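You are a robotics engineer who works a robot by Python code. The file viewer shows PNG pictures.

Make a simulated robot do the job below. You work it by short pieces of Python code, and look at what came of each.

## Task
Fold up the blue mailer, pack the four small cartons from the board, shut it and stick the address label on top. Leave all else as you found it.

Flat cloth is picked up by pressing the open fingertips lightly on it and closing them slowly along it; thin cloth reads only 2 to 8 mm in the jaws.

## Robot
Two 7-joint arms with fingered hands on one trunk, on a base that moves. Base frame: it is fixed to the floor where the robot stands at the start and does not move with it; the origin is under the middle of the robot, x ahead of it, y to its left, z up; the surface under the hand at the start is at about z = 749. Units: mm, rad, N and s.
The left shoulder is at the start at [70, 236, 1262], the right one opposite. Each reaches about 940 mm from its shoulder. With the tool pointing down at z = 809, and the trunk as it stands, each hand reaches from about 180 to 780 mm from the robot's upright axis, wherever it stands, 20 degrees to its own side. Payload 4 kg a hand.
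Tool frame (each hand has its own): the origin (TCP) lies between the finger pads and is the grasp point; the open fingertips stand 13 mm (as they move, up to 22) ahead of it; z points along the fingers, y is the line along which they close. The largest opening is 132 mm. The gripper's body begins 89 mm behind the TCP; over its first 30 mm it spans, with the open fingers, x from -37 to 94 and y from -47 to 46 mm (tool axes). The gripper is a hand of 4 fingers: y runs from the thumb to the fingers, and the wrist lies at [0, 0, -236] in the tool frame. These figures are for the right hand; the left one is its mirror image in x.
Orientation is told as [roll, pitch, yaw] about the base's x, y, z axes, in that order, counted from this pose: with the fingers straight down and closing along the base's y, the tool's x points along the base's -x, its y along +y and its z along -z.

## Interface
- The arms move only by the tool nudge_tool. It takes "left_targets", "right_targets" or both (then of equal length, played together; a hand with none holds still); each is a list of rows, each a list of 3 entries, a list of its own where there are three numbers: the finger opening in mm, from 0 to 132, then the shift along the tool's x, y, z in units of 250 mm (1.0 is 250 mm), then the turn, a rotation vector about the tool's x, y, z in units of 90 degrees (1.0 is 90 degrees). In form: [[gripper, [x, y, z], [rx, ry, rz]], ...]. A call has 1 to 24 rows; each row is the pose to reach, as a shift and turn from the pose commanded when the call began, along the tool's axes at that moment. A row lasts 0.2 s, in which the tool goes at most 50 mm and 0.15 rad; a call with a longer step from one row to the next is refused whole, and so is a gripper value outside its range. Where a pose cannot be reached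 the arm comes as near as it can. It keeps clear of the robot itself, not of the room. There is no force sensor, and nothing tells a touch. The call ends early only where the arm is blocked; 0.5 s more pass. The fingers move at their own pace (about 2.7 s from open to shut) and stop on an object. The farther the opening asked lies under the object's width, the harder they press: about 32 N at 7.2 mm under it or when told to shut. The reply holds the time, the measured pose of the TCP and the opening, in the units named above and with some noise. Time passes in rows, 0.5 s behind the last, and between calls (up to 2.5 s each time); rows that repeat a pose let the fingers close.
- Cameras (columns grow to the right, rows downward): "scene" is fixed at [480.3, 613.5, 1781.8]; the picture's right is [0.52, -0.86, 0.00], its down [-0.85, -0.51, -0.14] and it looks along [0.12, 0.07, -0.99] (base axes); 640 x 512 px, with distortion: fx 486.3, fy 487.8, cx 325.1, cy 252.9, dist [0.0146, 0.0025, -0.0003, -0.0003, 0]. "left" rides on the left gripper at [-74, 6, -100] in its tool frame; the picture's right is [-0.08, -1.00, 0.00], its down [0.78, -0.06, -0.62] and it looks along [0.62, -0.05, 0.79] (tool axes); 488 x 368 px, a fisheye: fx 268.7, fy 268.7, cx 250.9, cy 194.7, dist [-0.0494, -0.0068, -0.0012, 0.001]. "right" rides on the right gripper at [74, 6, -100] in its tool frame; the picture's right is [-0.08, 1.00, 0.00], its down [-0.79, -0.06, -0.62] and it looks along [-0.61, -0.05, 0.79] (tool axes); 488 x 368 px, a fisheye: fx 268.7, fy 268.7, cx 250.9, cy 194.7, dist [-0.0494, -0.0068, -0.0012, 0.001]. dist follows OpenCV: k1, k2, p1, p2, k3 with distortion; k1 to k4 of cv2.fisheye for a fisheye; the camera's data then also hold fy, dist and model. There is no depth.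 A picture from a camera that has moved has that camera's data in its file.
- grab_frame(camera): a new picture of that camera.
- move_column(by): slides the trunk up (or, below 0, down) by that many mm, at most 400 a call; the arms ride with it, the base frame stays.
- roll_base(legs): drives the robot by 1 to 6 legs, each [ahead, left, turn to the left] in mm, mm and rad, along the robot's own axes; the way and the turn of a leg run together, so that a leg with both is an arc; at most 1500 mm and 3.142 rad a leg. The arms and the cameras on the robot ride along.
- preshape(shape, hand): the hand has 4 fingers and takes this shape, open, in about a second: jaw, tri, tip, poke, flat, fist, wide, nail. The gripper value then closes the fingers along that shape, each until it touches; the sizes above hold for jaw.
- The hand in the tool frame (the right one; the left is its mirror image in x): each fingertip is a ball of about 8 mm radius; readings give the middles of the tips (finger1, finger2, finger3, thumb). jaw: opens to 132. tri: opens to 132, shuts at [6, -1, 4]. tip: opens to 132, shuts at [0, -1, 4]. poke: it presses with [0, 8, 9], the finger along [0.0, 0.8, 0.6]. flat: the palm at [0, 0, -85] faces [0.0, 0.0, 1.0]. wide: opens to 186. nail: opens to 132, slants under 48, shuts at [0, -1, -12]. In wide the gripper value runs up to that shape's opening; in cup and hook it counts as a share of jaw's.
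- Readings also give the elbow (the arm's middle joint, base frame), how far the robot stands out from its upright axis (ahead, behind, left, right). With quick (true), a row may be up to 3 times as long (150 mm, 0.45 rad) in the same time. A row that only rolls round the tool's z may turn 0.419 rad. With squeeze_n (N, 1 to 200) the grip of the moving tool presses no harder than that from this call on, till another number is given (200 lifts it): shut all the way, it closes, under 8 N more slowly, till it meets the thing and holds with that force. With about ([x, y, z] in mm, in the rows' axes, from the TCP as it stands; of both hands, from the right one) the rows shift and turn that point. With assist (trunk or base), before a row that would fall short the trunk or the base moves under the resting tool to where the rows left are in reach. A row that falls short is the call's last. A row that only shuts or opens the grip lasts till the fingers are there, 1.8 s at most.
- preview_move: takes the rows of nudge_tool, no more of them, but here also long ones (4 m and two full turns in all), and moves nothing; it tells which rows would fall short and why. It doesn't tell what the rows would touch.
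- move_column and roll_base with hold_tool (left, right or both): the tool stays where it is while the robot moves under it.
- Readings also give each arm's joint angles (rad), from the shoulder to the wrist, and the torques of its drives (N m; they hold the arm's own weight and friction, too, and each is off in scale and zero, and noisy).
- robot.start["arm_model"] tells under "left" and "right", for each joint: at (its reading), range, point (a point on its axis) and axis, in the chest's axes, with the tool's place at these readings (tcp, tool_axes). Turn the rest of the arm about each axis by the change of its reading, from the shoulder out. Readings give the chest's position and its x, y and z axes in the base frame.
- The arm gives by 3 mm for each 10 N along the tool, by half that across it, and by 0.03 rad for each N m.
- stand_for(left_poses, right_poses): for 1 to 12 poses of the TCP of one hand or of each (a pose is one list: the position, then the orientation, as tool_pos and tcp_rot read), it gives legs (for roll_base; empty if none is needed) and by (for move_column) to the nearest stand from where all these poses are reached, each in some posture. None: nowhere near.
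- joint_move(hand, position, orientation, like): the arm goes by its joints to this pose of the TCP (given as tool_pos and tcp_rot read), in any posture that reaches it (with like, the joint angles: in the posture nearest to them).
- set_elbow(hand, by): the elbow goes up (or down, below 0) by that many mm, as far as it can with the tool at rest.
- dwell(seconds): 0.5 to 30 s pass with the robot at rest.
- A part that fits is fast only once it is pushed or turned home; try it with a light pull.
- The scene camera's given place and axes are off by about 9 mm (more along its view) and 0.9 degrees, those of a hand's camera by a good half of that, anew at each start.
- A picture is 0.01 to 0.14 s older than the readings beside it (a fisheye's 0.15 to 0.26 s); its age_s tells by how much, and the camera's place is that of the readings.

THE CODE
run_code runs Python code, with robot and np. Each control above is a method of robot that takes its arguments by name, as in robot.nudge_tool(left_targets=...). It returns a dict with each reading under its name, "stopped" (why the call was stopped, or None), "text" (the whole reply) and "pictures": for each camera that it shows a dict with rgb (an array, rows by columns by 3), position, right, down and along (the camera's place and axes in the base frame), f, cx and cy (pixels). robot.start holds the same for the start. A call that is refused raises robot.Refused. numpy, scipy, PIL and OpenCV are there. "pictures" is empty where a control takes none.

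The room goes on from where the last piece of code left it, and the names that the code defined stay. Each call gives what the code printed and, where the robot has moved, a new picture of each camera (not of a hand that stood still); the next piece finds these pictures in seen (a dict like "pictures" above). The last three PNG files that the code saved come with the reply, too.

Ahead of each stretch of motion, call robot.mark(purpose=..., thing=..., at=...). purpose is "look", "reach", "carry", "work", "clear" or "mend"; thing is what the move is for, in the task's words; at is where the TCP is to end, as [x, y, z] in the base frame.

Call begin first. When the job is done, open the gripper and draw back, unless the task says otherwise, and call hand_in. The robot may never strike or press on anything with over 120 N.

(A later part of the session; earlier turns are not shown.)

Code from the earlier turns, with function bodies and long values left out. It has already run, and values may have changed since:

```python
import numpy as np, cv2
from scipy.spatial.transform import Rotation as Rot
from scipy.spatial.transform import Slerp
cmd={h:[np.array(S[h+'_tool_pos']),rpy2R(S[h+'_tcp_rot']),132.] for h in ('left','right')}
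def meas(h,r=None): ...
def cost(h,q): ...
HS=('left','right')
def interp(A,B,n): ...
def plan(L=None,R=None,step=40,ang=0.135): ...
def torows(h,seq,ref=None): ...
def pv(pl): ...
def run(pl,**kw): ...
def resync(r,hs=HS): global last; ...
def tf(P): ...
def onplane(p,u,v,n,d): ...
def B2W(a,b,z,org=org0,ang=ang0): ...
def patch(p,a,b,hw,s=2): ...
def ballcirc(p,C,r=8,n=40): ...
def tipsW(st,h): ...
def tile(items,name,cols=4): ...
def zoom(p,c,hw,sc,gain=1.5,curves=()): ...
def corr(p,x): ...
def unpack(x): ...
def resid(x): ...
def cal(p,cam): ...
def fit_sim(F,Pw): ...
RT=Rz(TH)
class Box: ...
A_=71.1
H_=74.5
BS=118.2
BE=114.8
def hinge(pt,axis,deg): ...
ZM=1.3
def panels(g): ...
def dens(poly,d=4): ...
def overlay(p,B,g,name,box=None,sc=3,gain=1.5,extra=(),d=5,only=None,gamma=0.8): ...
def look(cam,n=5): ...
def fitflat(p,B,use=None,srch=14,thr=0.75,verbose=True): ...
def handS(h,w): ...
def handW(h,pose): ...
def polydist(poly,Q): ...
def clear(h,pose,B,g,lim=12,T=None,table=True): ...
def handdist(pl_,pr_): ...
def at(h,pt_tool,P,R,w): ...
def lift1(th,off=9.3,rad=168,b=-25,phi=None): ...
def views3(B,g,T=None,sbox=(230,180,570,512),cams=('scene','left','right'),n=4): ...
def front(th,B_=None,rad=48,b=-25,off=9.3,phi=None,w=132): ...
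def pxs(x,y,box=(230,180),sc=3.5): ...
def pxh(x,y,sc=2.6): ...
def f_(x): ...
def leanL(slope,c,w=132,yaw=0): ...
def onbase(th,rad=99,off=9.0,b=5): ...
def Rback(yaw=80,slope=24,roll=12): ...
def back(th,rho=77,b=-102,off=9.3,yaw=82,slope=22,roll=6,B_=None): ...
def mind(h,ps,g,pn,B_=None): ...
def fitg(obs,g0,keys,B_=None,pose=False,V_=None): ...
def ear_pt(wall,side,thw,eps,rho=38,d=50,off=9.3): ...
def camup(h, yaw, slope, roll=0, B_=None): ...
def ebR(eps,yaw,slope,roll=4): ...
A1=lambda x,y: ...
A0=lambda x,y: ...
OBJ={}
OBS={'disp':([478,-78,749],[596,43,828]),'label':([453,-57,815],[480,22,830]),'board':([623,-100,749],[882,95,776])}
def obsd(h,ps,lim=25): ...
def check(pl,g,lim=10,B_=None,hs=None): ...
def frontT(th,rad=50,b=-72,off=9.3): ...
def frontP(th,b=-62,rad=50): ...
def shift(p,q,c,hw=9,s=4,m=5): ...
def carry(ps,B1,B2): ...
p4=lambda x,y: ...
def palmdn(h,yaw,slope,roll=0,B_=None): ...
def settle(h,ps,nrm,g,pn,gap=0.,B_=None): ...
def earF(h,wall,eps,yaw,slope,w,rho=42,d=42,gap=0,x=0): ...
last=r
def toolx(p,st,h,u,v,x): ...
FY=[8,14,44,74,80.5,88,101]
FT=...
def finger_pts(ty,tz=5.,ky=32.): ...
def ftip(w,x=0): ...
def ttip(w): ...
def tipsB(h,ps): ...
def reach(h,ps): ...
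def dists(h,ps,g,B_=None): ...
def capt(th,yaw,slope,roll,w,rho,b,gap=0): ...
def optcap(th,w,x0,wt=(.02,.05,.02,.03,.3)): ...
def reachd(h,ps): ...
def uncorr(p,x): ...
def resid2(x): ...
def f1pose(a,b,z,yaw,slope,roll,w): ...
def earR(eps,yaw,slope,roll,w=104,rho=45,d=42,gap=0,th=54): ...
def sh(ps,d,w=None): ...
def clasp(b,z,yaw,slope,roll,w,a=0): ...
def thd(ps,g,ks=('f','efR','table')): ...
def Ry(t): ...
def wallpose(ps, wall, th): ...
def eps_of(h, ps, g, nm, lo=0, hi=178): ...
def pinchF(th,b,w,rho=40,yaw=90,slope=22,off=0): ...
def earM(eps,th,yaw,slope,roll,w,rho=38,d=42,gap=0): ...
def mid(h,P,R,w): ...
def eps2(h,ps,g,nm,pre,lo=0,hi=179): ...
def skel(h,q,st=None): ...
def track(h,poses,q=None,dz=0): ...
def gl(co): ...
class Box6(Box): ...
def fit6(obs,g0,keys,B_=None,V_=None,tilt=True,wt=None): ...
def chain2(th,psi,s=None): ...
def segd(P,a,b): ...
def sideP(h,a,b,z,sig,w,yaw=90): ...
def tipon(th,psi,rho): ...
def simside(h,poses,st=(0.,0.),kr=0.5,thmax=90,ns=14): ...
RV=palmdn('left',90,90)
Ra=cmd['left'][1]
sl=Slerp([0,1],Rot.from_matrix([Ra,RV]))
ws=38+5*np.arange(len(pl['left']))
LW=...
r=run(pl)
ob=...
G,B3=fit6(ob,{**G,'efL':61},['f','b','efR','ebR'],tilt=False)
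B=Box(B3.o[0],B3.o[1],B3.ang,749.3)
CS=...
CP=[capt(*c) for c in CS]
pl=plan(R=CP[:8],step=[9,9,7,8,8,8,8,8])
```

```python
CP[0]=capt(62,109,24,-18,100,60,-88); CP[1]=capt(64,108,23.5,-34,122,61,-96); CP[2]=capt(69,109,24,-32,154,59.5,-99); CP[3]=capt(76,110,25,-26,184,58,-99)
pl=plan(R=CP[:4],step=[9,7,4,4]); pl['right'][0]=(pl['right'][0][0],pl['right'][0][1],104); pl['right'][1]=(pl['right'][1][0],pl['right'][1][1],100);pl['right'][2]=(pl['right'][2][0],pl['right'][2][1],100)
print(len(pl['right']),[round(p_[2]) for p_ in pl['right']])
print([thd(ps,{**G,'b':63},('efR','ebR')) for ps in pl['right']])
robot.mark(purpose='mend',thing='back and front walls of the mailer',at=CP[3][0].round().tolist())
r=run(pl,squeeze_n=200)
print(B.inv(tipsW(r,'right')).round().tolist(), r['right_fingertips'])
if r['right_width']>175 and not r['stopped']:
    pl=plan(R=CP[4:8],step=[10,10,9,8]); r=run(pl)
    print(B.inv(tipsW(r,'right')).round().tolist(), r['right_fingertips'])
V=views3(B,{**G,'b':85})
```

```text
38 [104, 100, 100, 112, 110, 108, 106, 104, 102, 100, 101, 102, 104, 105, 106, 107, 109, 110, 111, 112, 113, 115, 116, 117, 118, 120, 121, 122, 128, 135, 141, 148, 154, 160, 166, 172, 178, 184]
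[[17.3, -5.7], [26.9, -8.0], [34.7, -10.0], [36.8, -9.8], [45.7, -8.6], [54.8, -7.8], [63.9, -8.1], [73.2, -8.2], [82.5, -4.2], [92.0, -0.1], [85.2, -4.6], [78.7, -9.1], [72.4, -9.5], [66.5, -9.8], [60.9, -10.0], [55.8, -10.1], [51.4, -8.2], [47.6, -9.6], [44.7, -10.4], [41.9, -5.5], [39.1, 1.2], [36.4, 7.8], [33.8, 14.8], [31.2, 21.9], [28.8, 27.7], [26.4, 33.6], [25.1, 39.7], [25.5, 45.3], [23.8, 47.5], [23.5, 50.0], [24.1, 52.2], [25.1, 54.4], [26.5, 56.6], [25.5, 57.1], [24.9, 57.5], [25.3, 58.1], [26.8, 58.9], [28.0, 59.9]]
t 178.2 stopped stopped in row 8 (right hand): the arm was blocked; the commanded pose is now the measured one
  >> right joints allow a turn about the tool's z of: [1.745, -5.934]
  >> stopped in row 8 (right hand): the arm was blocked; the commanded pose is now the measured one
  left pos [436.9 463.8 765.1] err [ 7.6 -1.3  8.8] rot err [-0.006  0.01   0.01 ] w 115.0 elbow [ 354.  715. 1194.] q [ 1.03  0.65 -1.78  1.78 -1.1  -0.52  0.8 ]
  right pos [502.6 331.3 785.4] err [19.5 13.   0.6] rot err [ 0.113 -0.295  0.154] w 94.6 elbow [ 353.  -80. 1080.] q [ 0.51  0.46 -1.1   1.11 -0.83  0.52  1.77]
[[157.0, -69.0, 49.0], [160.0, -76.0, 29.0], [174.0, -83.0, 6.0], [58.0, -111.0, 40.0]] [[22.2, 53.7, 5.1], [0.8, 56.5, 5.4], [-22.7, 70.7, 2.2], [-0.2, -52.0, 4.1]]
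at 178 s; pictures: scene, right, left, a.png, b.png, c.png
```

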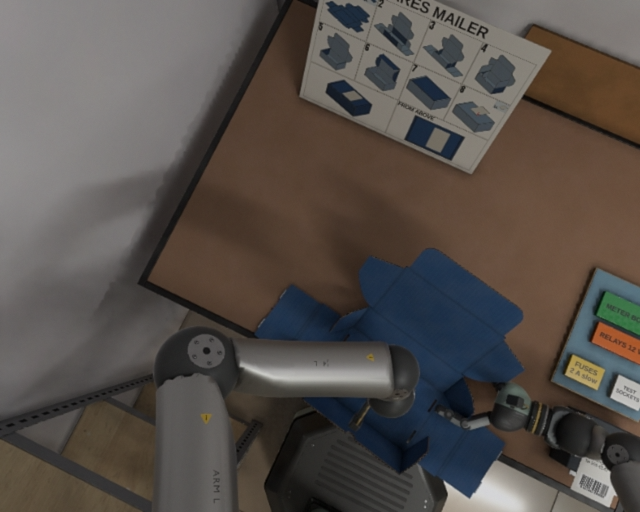

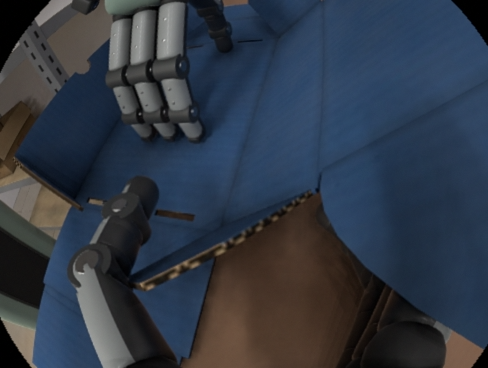

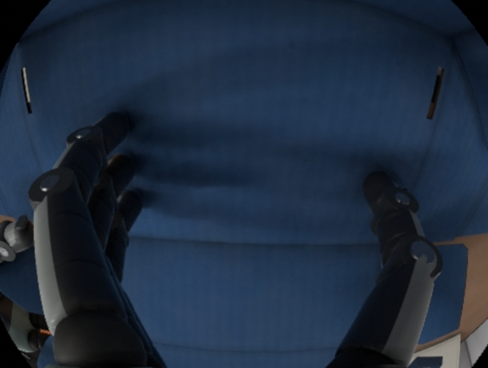

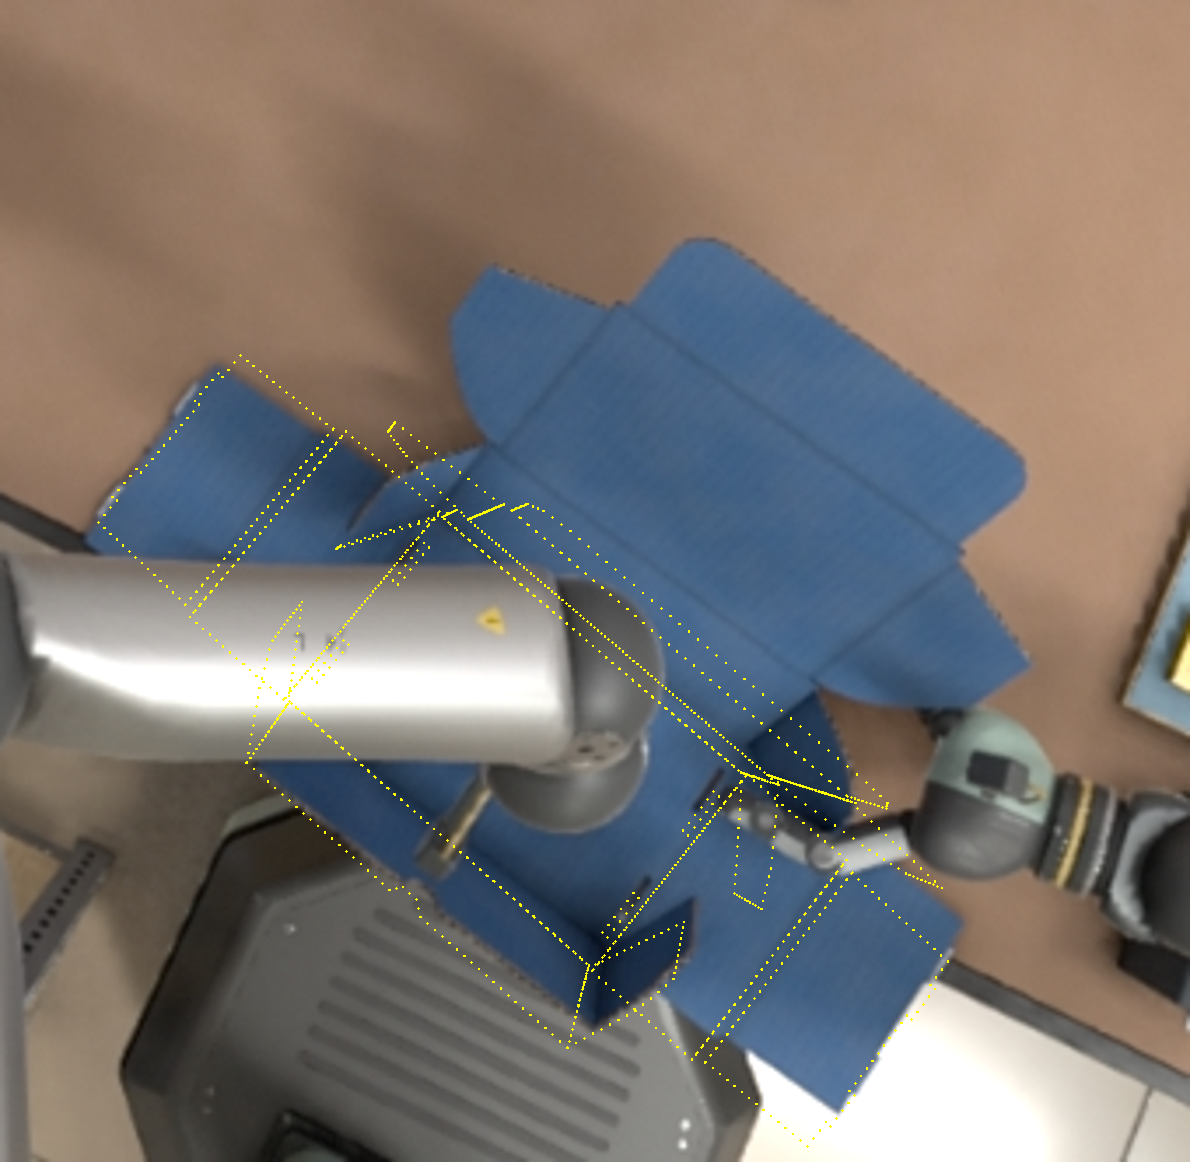

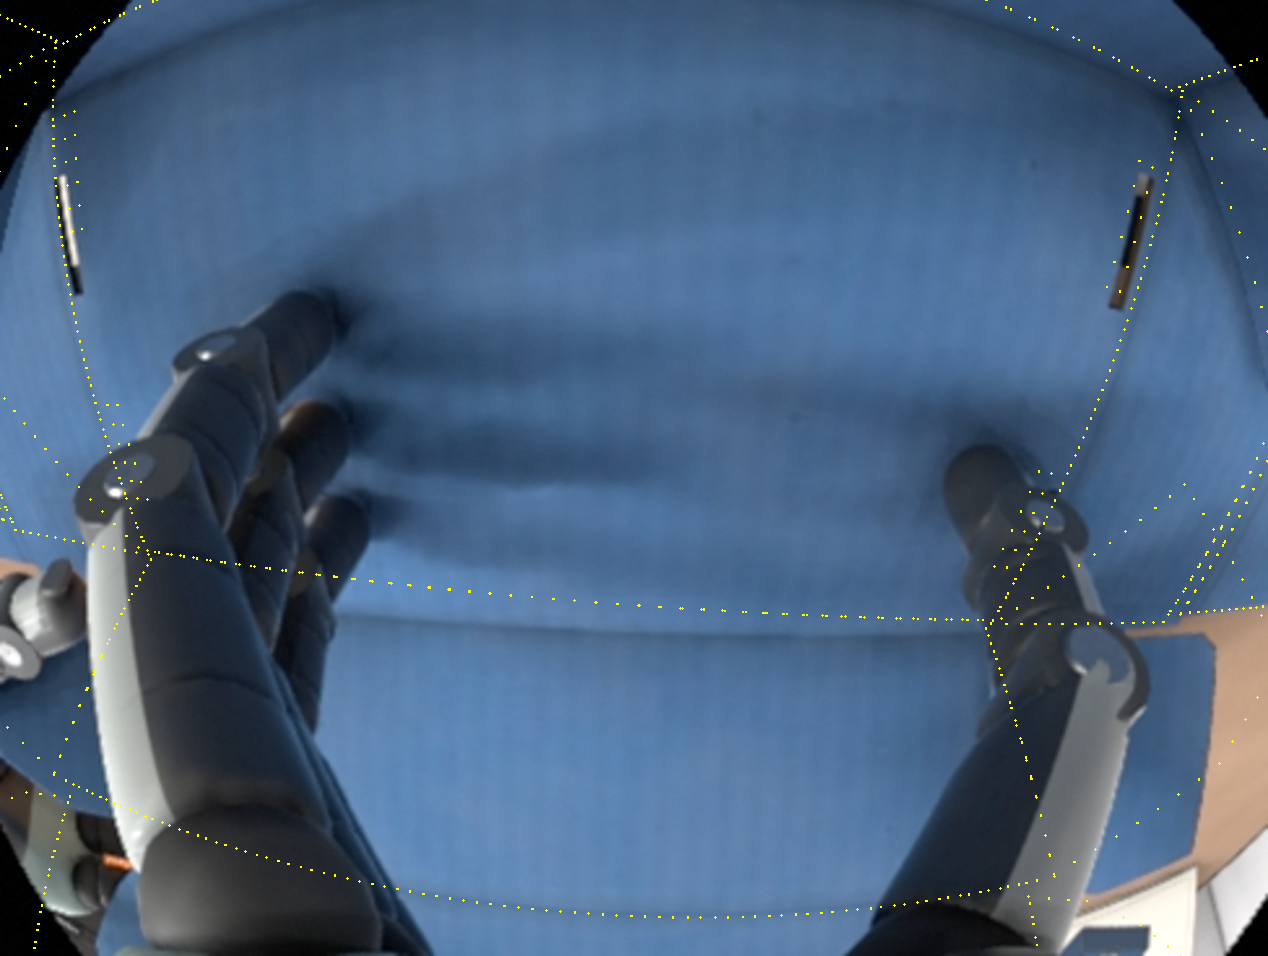

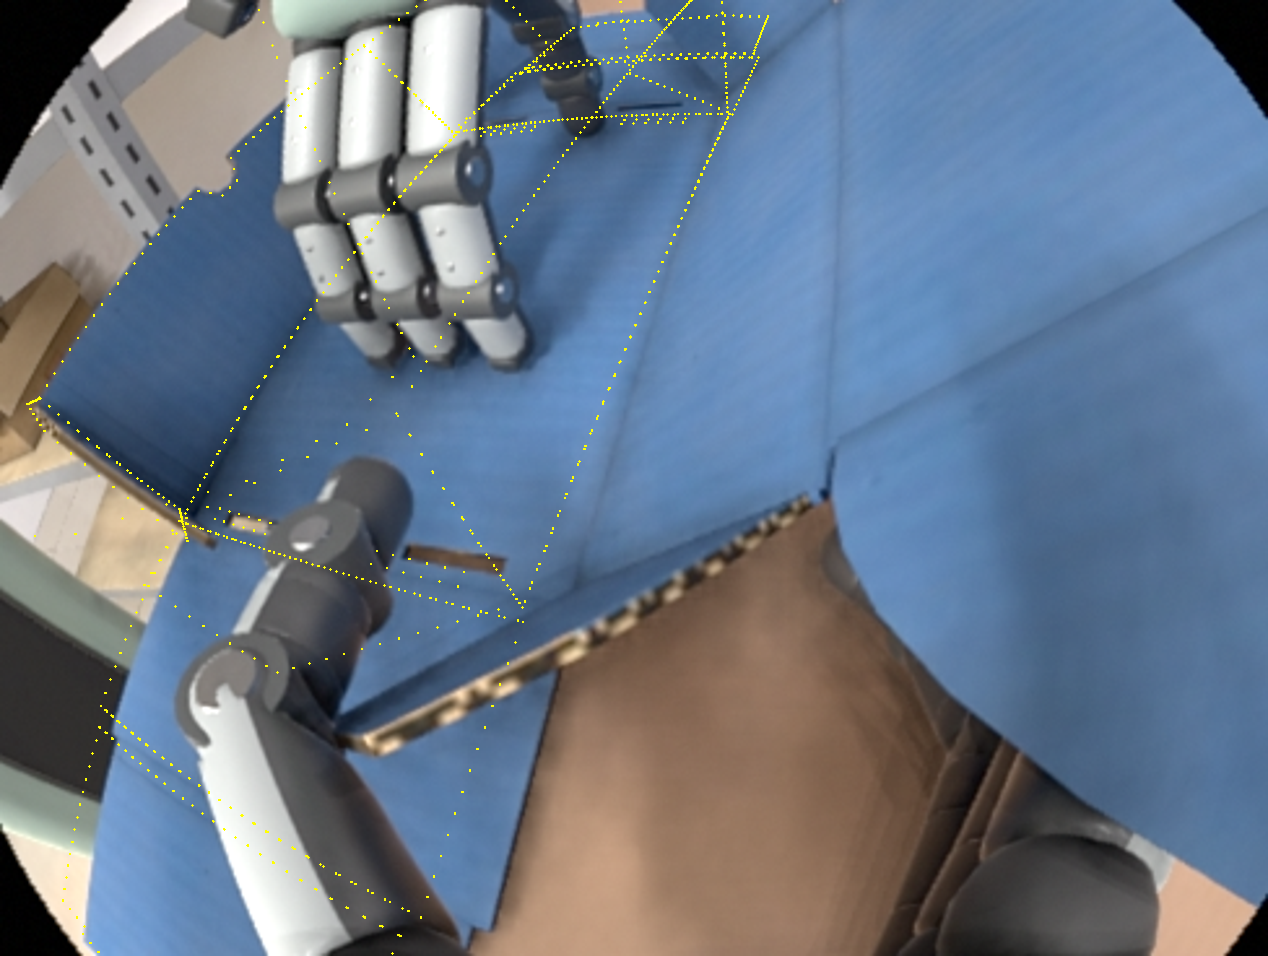

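```python
print(B.inv(CP[0][0]).round(), tipsB('right',CP[0]))
print(r['text'][-900:]); print(r['right_joint torques'])
ob=[('scene','iL',2,pxs(216,365)),('scene','iL',11,pxs(85,540)),('scene','iR',11,pxs(839,1112)),('scene','iR',2,pxs(962,917)),('scene','f',7,pxs(596,1027)),('scene','l',2,pxs(620,304)),('scene','l',3,pxs(961,556)),('scene','efR',1,pxs(696,898)),
('right','slot0R',None,pxh(455,558)),('right','ebR',2,pxh(378,747)),('right','b',3,pxh(815,497)),('right','efR',1,pxh(212,543)),('right','f',7,pxh(37,404)),('right','oR',1,pxh(560,668)) ,
('left','slot1L',None,pxh(1131,242)),('left','slot1R',None,pxh(70,234))]
ob=[o_ for o_ in ob if o_[1]!='oR']
G,B3=fit6(ob,{**G,'b':45},['f','b','efR','ebR','l'],tilt=False); B=Box(B3.o[0],B3.o[1],B3.ang,749.3)
print('box',(RT.T@B.o).round(1),np.degrees(B.ang)-5.18)
p_,R_=meas('right'); z_=B.R.T@R_[:,2]; print(B.inv(p_).round(),np.degrees(np.arctan2(z_[1],z_[0])).round(1),np.degrees(np.arcsin(-z_[2])).round(1),np.degrees(np.arcsin(R_[2,1]/np.cos(np.arcsin(z_[2])))).round(1),B.inv(tipsW(last,'right')).round().tolist(),clear('right',(p_,R_,92),B,G,lim=14),obsd('right',(p_,R_,92),40))
V=views3(B,G)
```

```text
[ 142. -114.   -0.] {'f1tip': [199.0, -88.0, 1.0], 'f2tip': [195.0, -99.0, -19.0], 'f3tip': [191.0, -109.0, -39.0], 'thtip': [84.0, -122.0, 15.0]}
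99]
left_joint torques: [17.18, 1.41, 6.3, 3.49, 1.18, 0.07, -0.16]
left_elbow: [353.5, 715.2, 1193.9]
right_tool_pos: [502.6, 331.3, 785.4]
right_tcp_rot: [-0.314, 1.199, -1.72]
right_width: 94.6
right_shape: wide
right_fingertips: [[22.2, 53.7, 5.1], [0.8, 56.5, 5.4], [-22.7, 70.7, 2.2], [-0.2, -52.0, 4.1]]
right_joint angles: [0.513, 0.464, -1.105, 1.114, -0.831, 0.515, 1.768]
right_joint torques: [10.5, 7.09, 3.26, 1.18, 1.02, -1.76, 0.97]
right_elbow: [353.2, -80.3, 1079.8]
right joints allow a turn about the tool's z of: [1.745, -5.934]
trunk travel left (down, up): [-833.0, 107.0]
robot x, y, heading: [75.2, 265.1, 0.103]
stands out: [513.0, 288.0, 496.0, 450.0]
chest position: [81.4, 260.4, 1352.0]
chest axes: [[0.995, 0.0993, -0.0025], [-0.0993, 0.9951, 0.0009], [0.0025, -0.0007, 1.0]]
stopped in row 8 (right hand): the arm was blocked; the commanded pose is now the measured one
[10.5, 7.09, 3.26, 1.18, 1.02, -1.76, 0.97]
{'b': 46.6, 'f': 63.7, 'efR': 75.4, 'ebR': 40.3, 'efL': 61, 'ebL': 56.8, 'l': 4.2} shift [6.9 1.9 0. ] rot [-0.    0.    3.59] 
res [ 4.  -1.3  3.4 -1.1 -1.8  1.3  1.1  2.4 -3.1  3.   0.5  1.   2.   0.1
  1.3  0.2  3.9  1.9  1.  -0.6  1.1 -3.5  3.5  1.1  2.7  2.2 -0.7 -6.1
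  2.5 -2.2]
box [458.  407.2 749.3] -11.100500832866395
[  95. -106.   36.] 106.6 20.2 -6.9 [[145.0, -81.0, 49.0], [148.0, -87.0, 29.0], [162.0, -95.0, 6.0], [44.0, -115.0, 40.0]] th/ebR:-4 f1/wR:-4 f3tip/table:-1 f3/table:0 palm/wR:2 f1tip/l:13 f1/l:13 wrist/disp:-6
at 178 s; pictures: a.png, b.png, c.png
```

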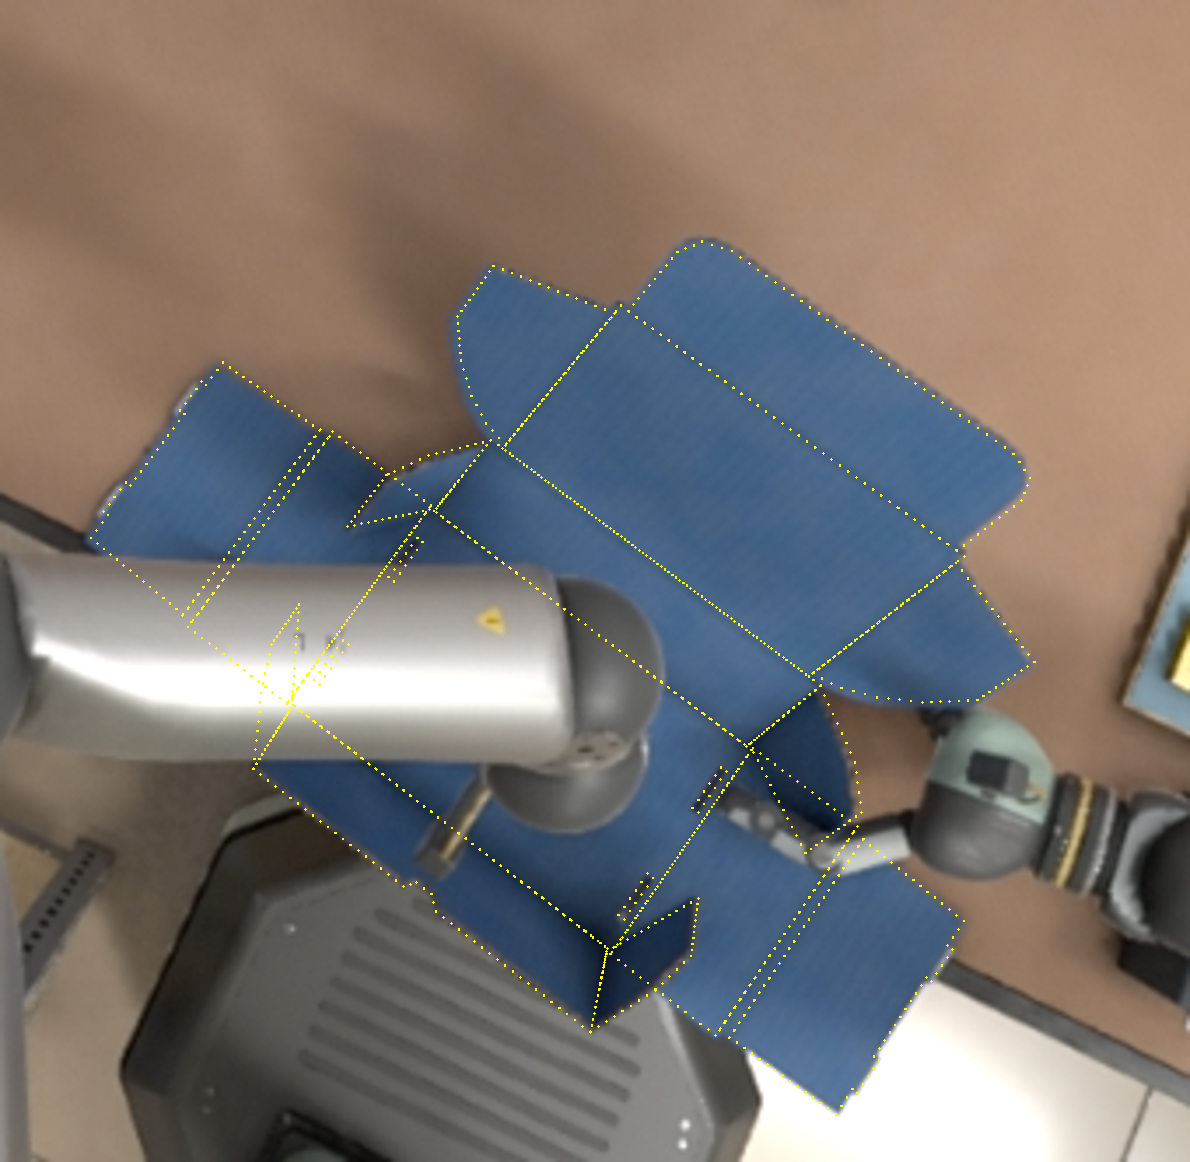

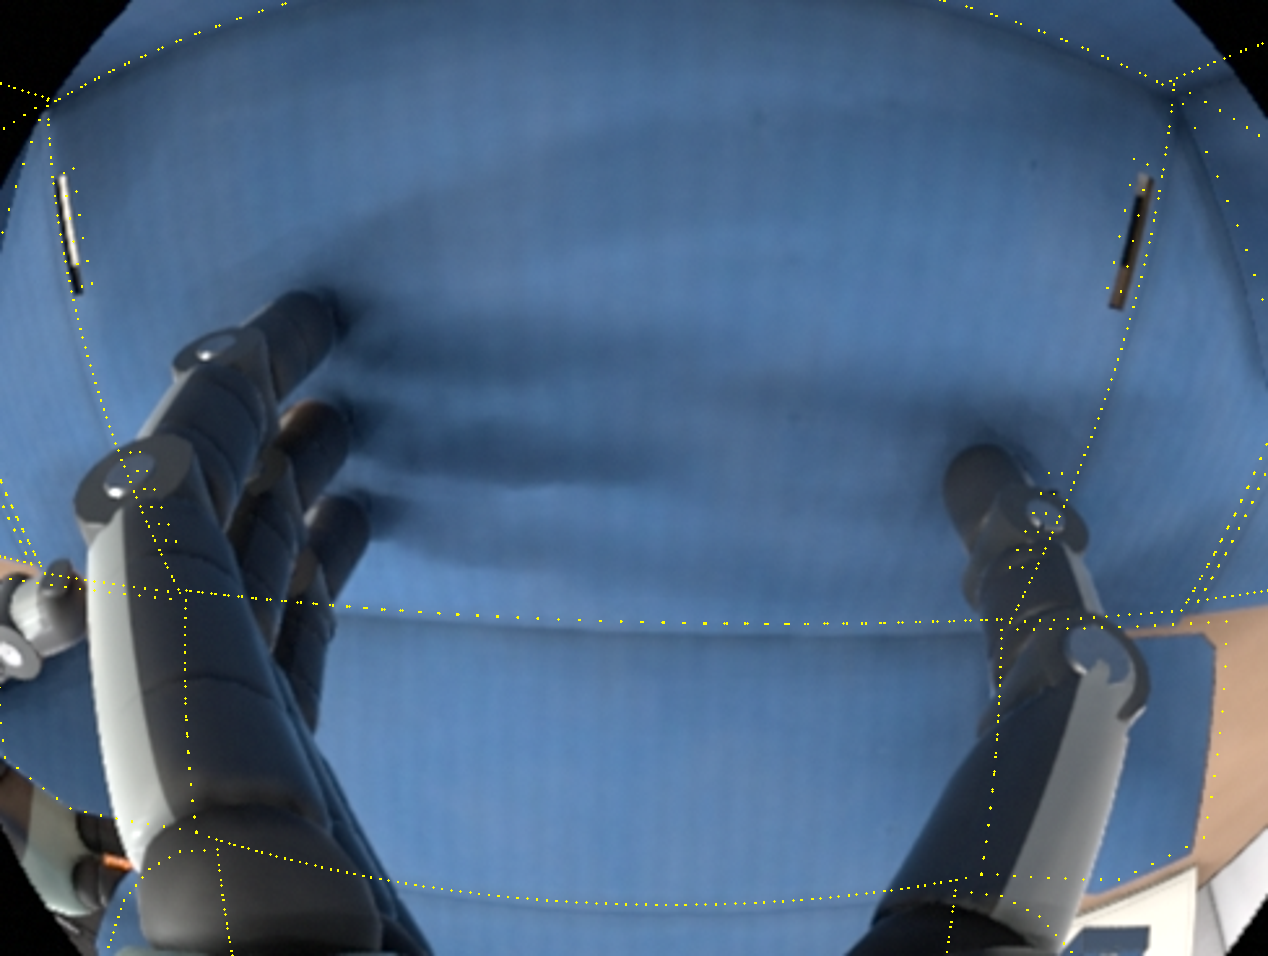

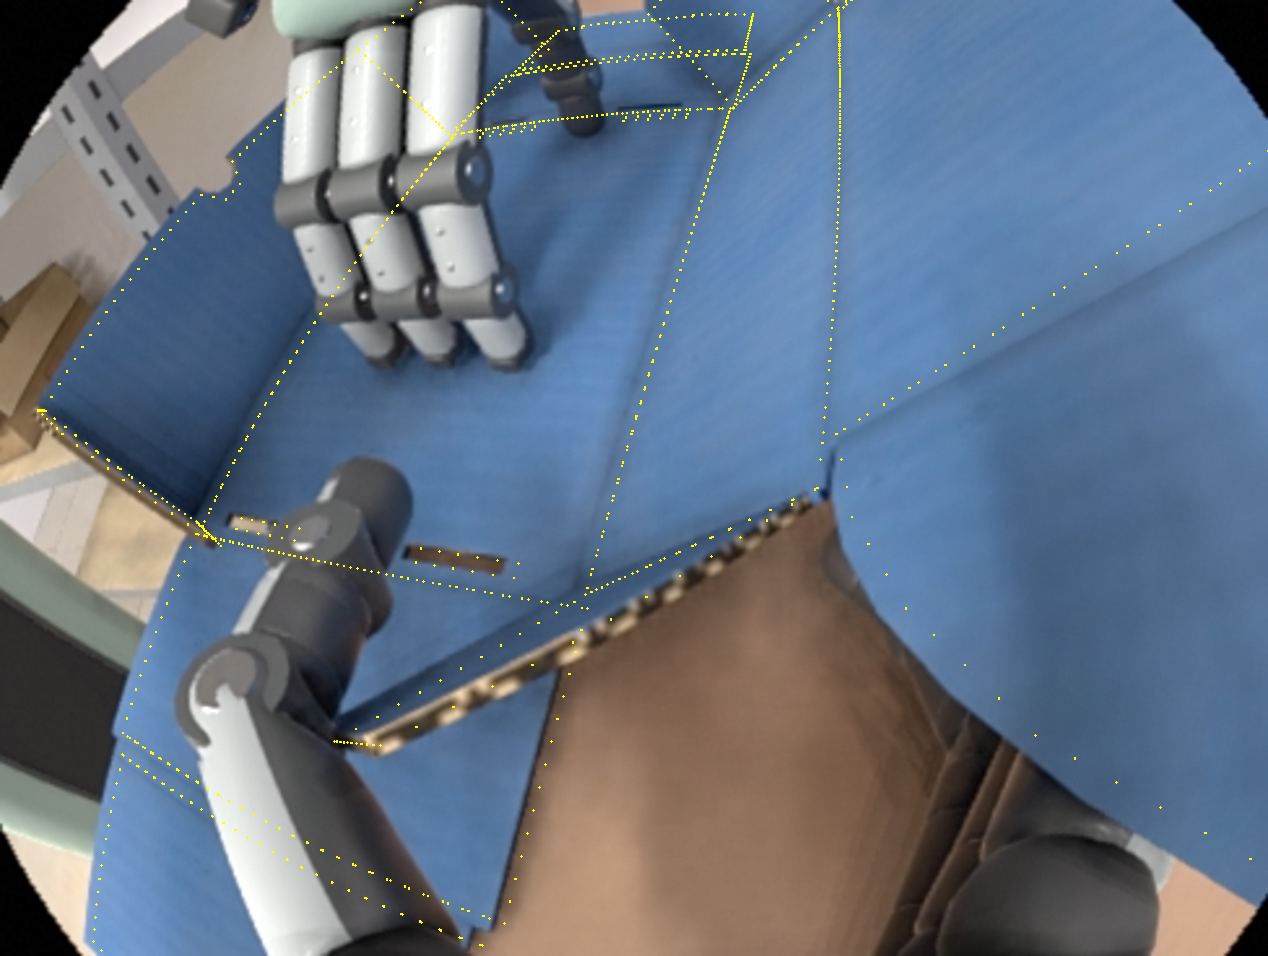

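```python
for h in HS:
    t_=robot.preview_move(**{h+'_targets':[[float(last[h+'_width']),[0,0,0],[0,0,0]]]})['text']; print(t_)
    print('measured tips',tipsW(last,h).round().tolist())
    print('old cmd tips',(cmd[h][0]+np.array(last[h+'_fingertips'])@cmd[h][1].T).round().tolist())
```

```text
every row is in reach
left fingertips at the last pose, as now bent (base frame): [[402.0, 405.0, 759.0], [425.0, 400.0, 759.0], [448.0, 398.0, 758.0], [446.0, 532.0, 759.0]]
measured tips [[404.0, 403.0, 761.0], [427.0, 398.0, 761.0], [450.0, 396.0, 760.0], [447.0, 530.0, 760.0]]
old cmd tips [[396.0, 404.0, 751.0], [419.0, 400.0, 752.0], [442.0, 397.0, 751.0], [440.0, 531.0, 752.0]]
every row is in reach
right fingertips at the last pose, as now bent (base frame): [[554.0, 350.0, 795.0], [556.0, 342.0, 773.0], [569.0, 332.0, 751.0], [449.0, 327.0, 788.0]]
measured tips [[556.0, 352.0, 798.0], [557.0, 345.0, 778.0], [571.0, 335.0, 756.0], [451.0, 328.0, 790.0]]
old cmd tips [[540.0, 331.0, 779.0], [534.0, 322.0, 761.0], [539.0, 308.0, 737.0], [435.0, 324.0, 804.0]]
at 178 s; pictures: scene
```

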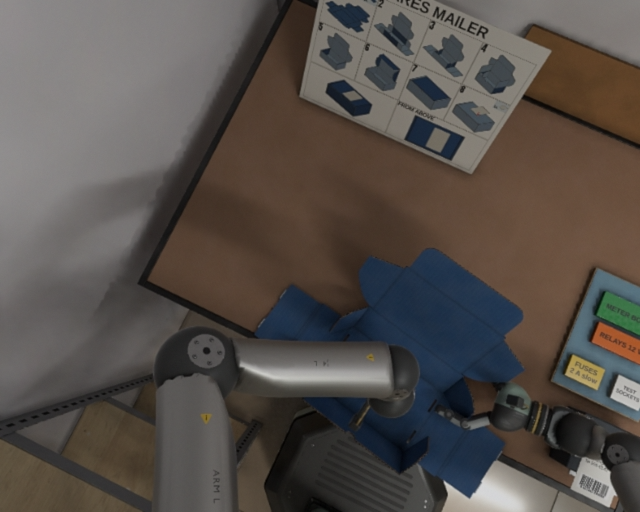

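```python
import re,ast
def cmdpose(h):
    T0=np.array(last[h+'_fingertips']); X=[];Y=[]
    for d in ([0,0,0],[0.8,0,0],[-0.8,0,0],[0,0.8,0],[0,-0.8,0],[0,0,0.8],[0,0,-0.8]):
        t_=robot.preview_move(**{h+'_targets':[[float(last[h+'_width']),d,[0,0,0]]]})['text']
        m_=re.search(r'\(base frame\): (\[\[.*?\]\])',t_)
        if m_: X.append(T0+250*np.array(d)); Y.append(ast.literal_eval(m_.group(1)))
    X=np.concatenate(X);Y=np.concatenate(Y); R_,_=Rot.align_vectors(Y-Y.mean(0),X-X.mean(0)); R_=R_.as_matrix(); p_=Y.mean(0)-R_@X.mean(0)
    print(h,len(X),'rms',np.sqrt(((X@R_.T+p_-Y)**2).mean()).round(2),'vs measured',(p_-meas(h)[0]).round(1),Rot.from_matrix(R_@meas(h)[1].T).as_rotvec().round(3)); return p_,R_
CPs={h:cmdpose(h) for h in HS}
```

```text
left 28 rms 0.39 vs measured [-1.7  2.  -1.8] [ 0.    -0.007 -0.004]
right 28 rms 0.52 vs measured [-1.4 -1.7 -2.8] [-0.019  0.017 -0.008]
at 178 s; pictures: scene
```

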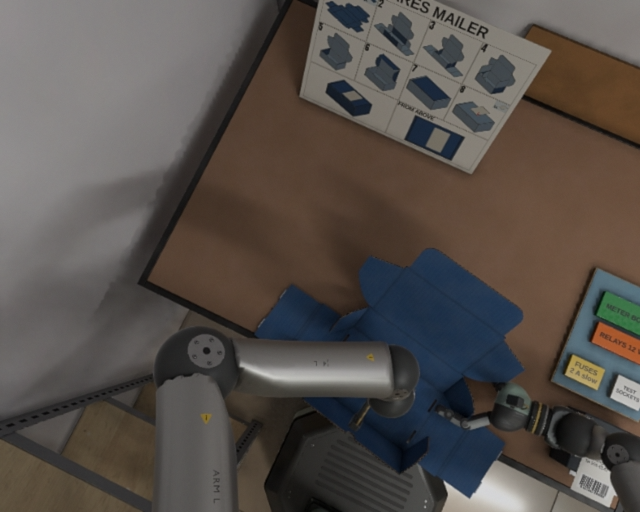

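```python
import inspect
print(OBJ); print(OBS); print(FT,FY,A_,H_,ZM,BS,BE)
print(last['text'])
V=views3(B,G)
```

```text
{'lab far L': array([565.81359064,  72.17113559, 824.8316311 ]), 'lab far R': array([571.35317377,  -3.05961993, 828.07393294]), 'lab near L': array([452.61596586,  60.52773874, 820.49744517]), 'lab near R': array([457.95144585, -13.40635783, 828.16222698]), 'bar L': array([474.73695673,  75.58514825, 824.427789  ]), 'disp far L': array([587.4975986 ,  94.63566418, 823.92264524]), 'disp near L': array([482.06879575,  84.43661103, 825.10847781]), 'Y fl': array([680.5626817 , 141.65461885, 773.77199711]), 'Y fr': array([687.2243866 ,  72.37557528, 774.10276877]), 'Y nl': array([636.46009691, 137.38695755, 774.0956711 ]), 'Y nr': array([641.62236448,  68.27675339, 775.41198075]), 'W fl': array([692.00470771,  44.34883336, 774.00238855]), 'W nl': array([643.97000707,  38.93774731, 771.25423844]), 'W nr': array([647.43407559, -18.92179136, 773.64890443]), 'W fr': array([701.57523709, -16.6984196 , 771.75185289]), 'O fl': array([766.85320479, 125.57852475, 775.35698297]), 'O nl': array([721.30860341, 120.75505212, 774.68227761]), 'O nr': array([730.27910029,  12.93646743, 774.97728237]), 'G fl': array([829.61076596, 140.62266273, 773.22042589]), 'G nl': array([773.29219466, 135.42298529, 775.59364909]), 'G fr': array([845.08341657,  11.48402049, 772.71904962]), 'brd nl': array([614.21541681, 149.35258553, 760.64916934]), 'brd fl': array([867.42921221, 172.63842447, 762.44430853])}
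{'disp': ([478, -78, 749], [596, 43, 828]), 'label': ([453, -57, 815], [480, 22, 830]), 'board': ([623, -100, 749], [882, 95, 776])}
{'tz': [5, 5, 5, 5, 1.5, -3.5, -13], 'dy': [25, 30, 53, 69, 73.5, 78.5, 86], 'dz': [-13, -14, -18, -20, -22, -25.5, -31], 'py': [41, 43, 55, 58, 59.5, 61, 64], 'pz': [-44, -45, -49, -51, -52, -53.5, -56]} [8, 14, 44, 74, 80.5, 88, 101] 71.1 74.5 1.3 118.2 114.8
time_s: 178.2
left_tool_pos: [436.9, 463.8, 765.1]
left_tcp_rot: [0.007, -0.009, 2.99]
left_width: 115.0
left_shape: jaw
left_fingertips: [[-23.4, 65.5, 4.9], [0.1, 66.4, 4.5], [23.2, 65.3, 5.7], [0.4, -67.2, 4.3]]
left_joint angles: [1.031, 0.654, -1.784, 1.785, -1.103, -0.517, 0.799]
left_joint torques: [17.18, 1.41, 6.3, 3.49, 1.18, 0.07, -0.16]
left_elbow: [353.5, 715.2, 1193.9]
right_tool_pos: [502.6, 331.3, 785.4]
right_tcp_rot: [-0.314, 1.199, -1.72]
right_width: 94.6
right_shape: wide
right_fingertips: [[22.2, 53.7, 5.1], [0.8, 56.5, 5.4], [-22.7, 70.7, 2.2], [-0.2, -52.0, 4.1]]
right_joint angles: [0.513, 0.464, -1.105, 1.114, -0.831, 0.515, 1.768]
right_joint torques: [10.5, 7.09, 3.26, 1.18, 1.02, -1.76, 0.97]
right_elbow: [353.2, -80.3, 1079.8]
right joints allow a turn about the tool's z of: [1.745, -5.934]
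trunk travel left (down, up): [-833.0, 107.0]
robot x, y, heading: [75.2, 265.1, 0.103]
stands out: [513.0, 288.0, 496.0, 450.0]
chest position: [81.4, 260.4, 1352.0]
chest axes: [[0.995, 0.0993, -0.0025], [-0.0993, 0.9951, 0.0009], [0.0025, -0.0007, 1.0]]
stopped in row 8 (right hand): the arm was blocked; the commanded pose is now the measured one
at 178 s; pictures: a.png, b.png, c.png
```

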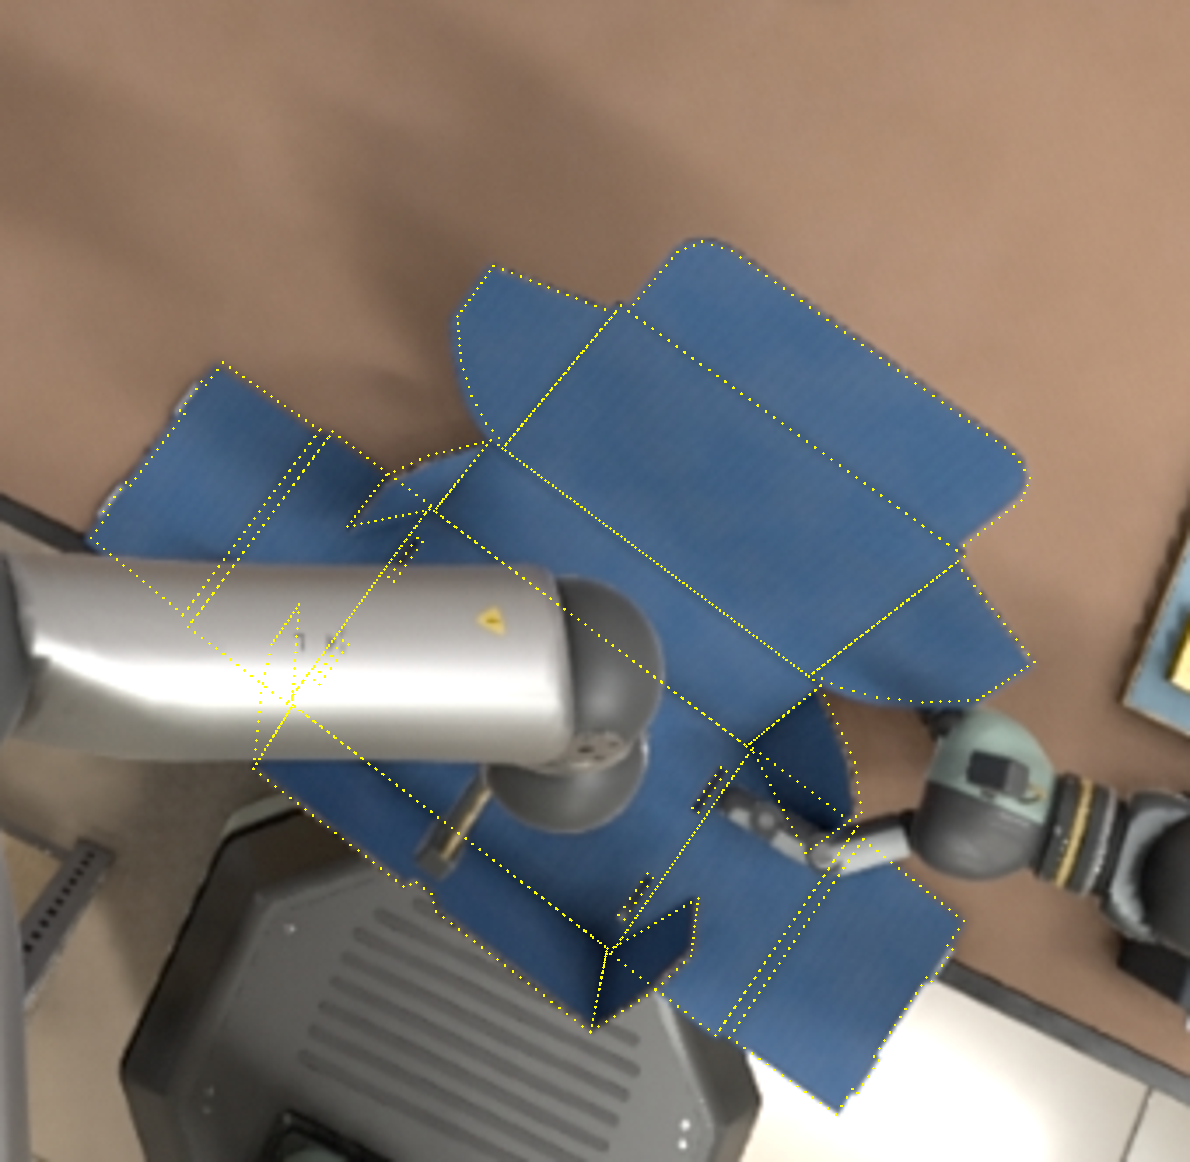

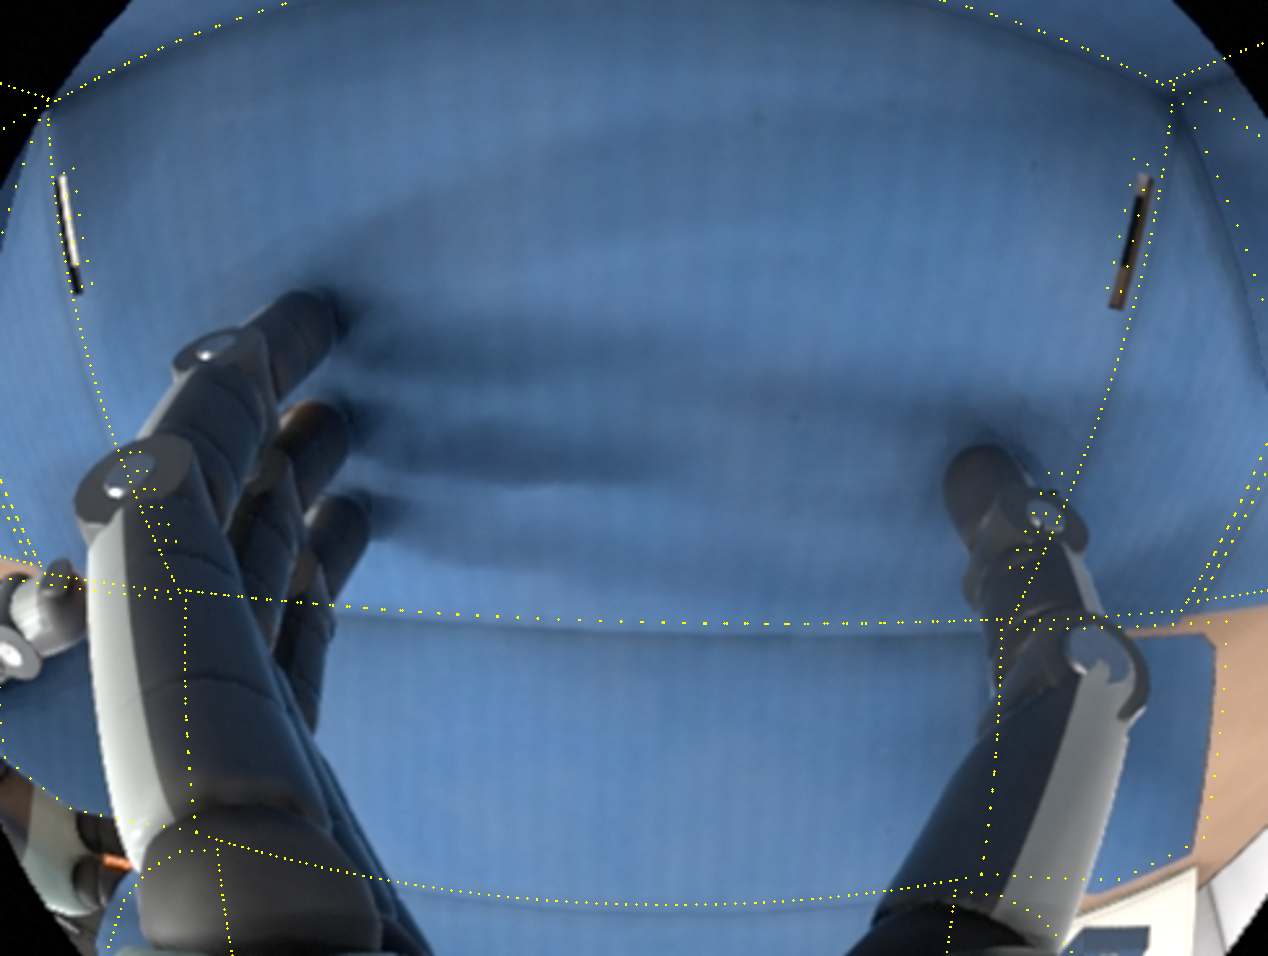

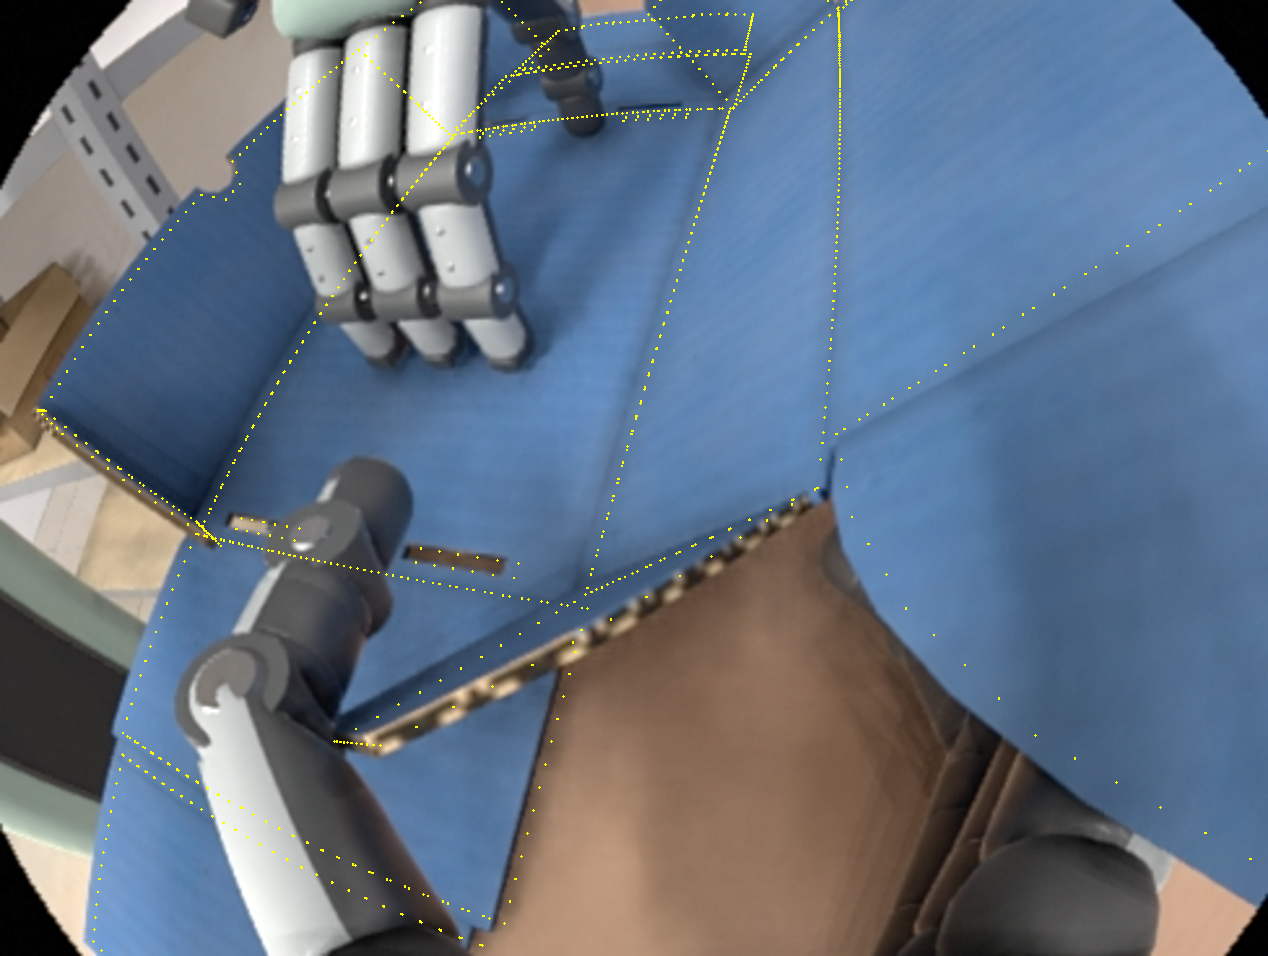

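```python
p=V['scene']; overlay(p,B,None,'a.png',box=(0,0,640,512),sc=2,gain=1.5)
overlay(p,B,None,'b.png',box=(480,300,640,512),sc=6,gain=1.6)
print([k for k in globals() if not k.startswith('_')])
```

```text
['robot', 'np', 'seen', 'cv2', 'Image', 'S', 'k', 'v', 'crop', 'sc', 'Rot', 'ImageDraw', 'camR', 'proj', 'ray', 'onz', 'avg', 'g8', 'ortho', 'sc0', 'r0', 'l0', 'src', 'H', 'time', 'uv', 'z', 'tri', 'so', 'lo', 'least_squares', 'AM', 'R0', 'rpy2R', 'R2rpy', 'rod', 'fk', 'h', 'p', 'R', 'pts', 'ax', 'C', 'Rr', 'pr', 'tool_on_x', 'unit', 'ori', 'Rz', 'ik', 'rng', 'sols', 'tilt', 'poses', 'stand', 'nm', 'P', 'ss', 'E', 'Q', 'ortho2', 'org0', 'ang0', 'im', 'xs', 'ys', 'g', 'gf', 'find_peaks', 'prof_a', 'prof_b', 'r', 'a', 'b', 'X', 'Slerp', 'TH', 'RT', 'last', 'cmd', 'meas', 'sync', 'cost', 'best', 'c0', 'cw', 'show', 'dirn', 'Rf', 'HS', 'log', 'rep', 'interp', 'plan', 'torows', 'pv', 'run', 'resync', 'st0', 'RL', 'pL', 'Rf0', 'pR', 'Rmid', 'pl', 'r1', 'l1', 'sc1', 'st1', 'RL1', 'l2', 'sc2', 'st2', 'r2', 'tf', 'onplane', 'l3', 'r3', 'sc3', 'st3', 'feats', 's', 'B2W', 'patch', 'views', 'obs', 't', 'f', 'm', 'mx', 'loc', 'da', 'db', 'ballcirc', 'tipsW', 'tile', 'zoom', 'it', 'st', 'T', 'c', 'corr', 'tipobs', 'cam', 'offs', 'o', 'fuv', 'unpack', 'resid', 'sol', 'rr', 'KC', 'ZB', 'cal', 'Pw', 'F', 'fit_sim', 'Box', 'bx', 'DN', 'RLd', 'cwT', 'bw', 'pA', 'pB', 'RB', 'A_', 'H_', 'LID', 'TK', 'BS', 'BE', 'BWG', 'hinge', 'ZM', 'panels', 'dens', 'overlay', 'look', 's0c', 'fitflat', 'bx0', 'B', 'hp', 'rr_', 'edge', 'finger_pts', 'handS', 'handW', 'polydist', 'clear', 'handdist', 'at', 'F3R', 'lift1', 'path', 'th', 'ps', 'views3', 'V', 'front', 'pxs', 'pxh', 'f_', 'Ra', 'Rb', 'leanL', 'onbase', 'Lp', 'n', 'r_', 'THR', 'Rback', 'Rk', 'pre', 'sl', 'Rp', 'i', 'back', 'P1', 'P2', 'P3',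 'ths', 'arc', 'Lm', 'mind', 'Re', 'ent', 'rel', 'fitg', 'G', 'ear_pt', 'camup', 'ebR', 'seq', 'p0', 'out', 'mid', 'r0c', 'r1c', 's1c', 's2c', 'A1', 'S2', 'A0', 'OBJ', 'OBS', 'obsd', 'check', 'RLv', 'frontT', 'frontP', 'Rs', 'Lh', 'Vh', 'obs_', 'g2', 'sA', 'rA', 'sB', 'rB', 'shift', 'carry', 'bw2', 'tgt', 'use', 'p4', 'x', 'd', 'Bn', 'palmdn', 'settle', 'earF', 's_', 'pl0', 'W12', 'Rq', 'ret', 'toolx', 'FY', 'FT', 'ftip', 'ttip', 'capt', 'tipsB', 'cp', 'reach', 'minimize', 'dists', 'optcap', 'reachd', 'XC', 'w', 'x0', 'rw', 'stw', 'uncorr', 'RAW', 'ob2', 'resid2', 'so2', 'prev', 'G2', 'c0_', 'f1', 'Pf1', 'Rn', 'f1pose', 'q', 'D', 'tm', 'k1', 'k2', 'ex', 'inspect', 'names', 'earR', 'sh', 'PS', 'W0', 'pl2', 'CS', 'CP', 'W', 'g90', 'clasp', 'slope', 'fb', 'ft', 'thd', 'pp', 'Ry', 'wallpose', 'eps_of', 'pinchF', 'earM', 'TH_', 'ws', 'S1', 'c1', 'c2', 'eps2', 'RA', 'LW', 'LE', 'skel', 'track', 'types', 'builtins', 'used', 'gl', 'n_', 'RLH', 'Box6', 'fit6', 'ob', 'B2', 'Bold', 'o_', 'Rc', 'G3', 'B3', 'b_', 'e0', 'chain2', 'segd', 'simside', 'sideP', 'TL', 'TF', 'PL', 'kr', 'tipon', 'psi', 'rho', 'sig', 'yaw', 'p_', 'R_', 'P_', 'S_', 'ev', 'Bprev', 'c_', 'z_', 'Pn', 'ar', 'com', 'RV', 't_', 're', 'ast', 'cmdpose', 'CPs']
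at 178 s; pictures: a.png, b.png
```

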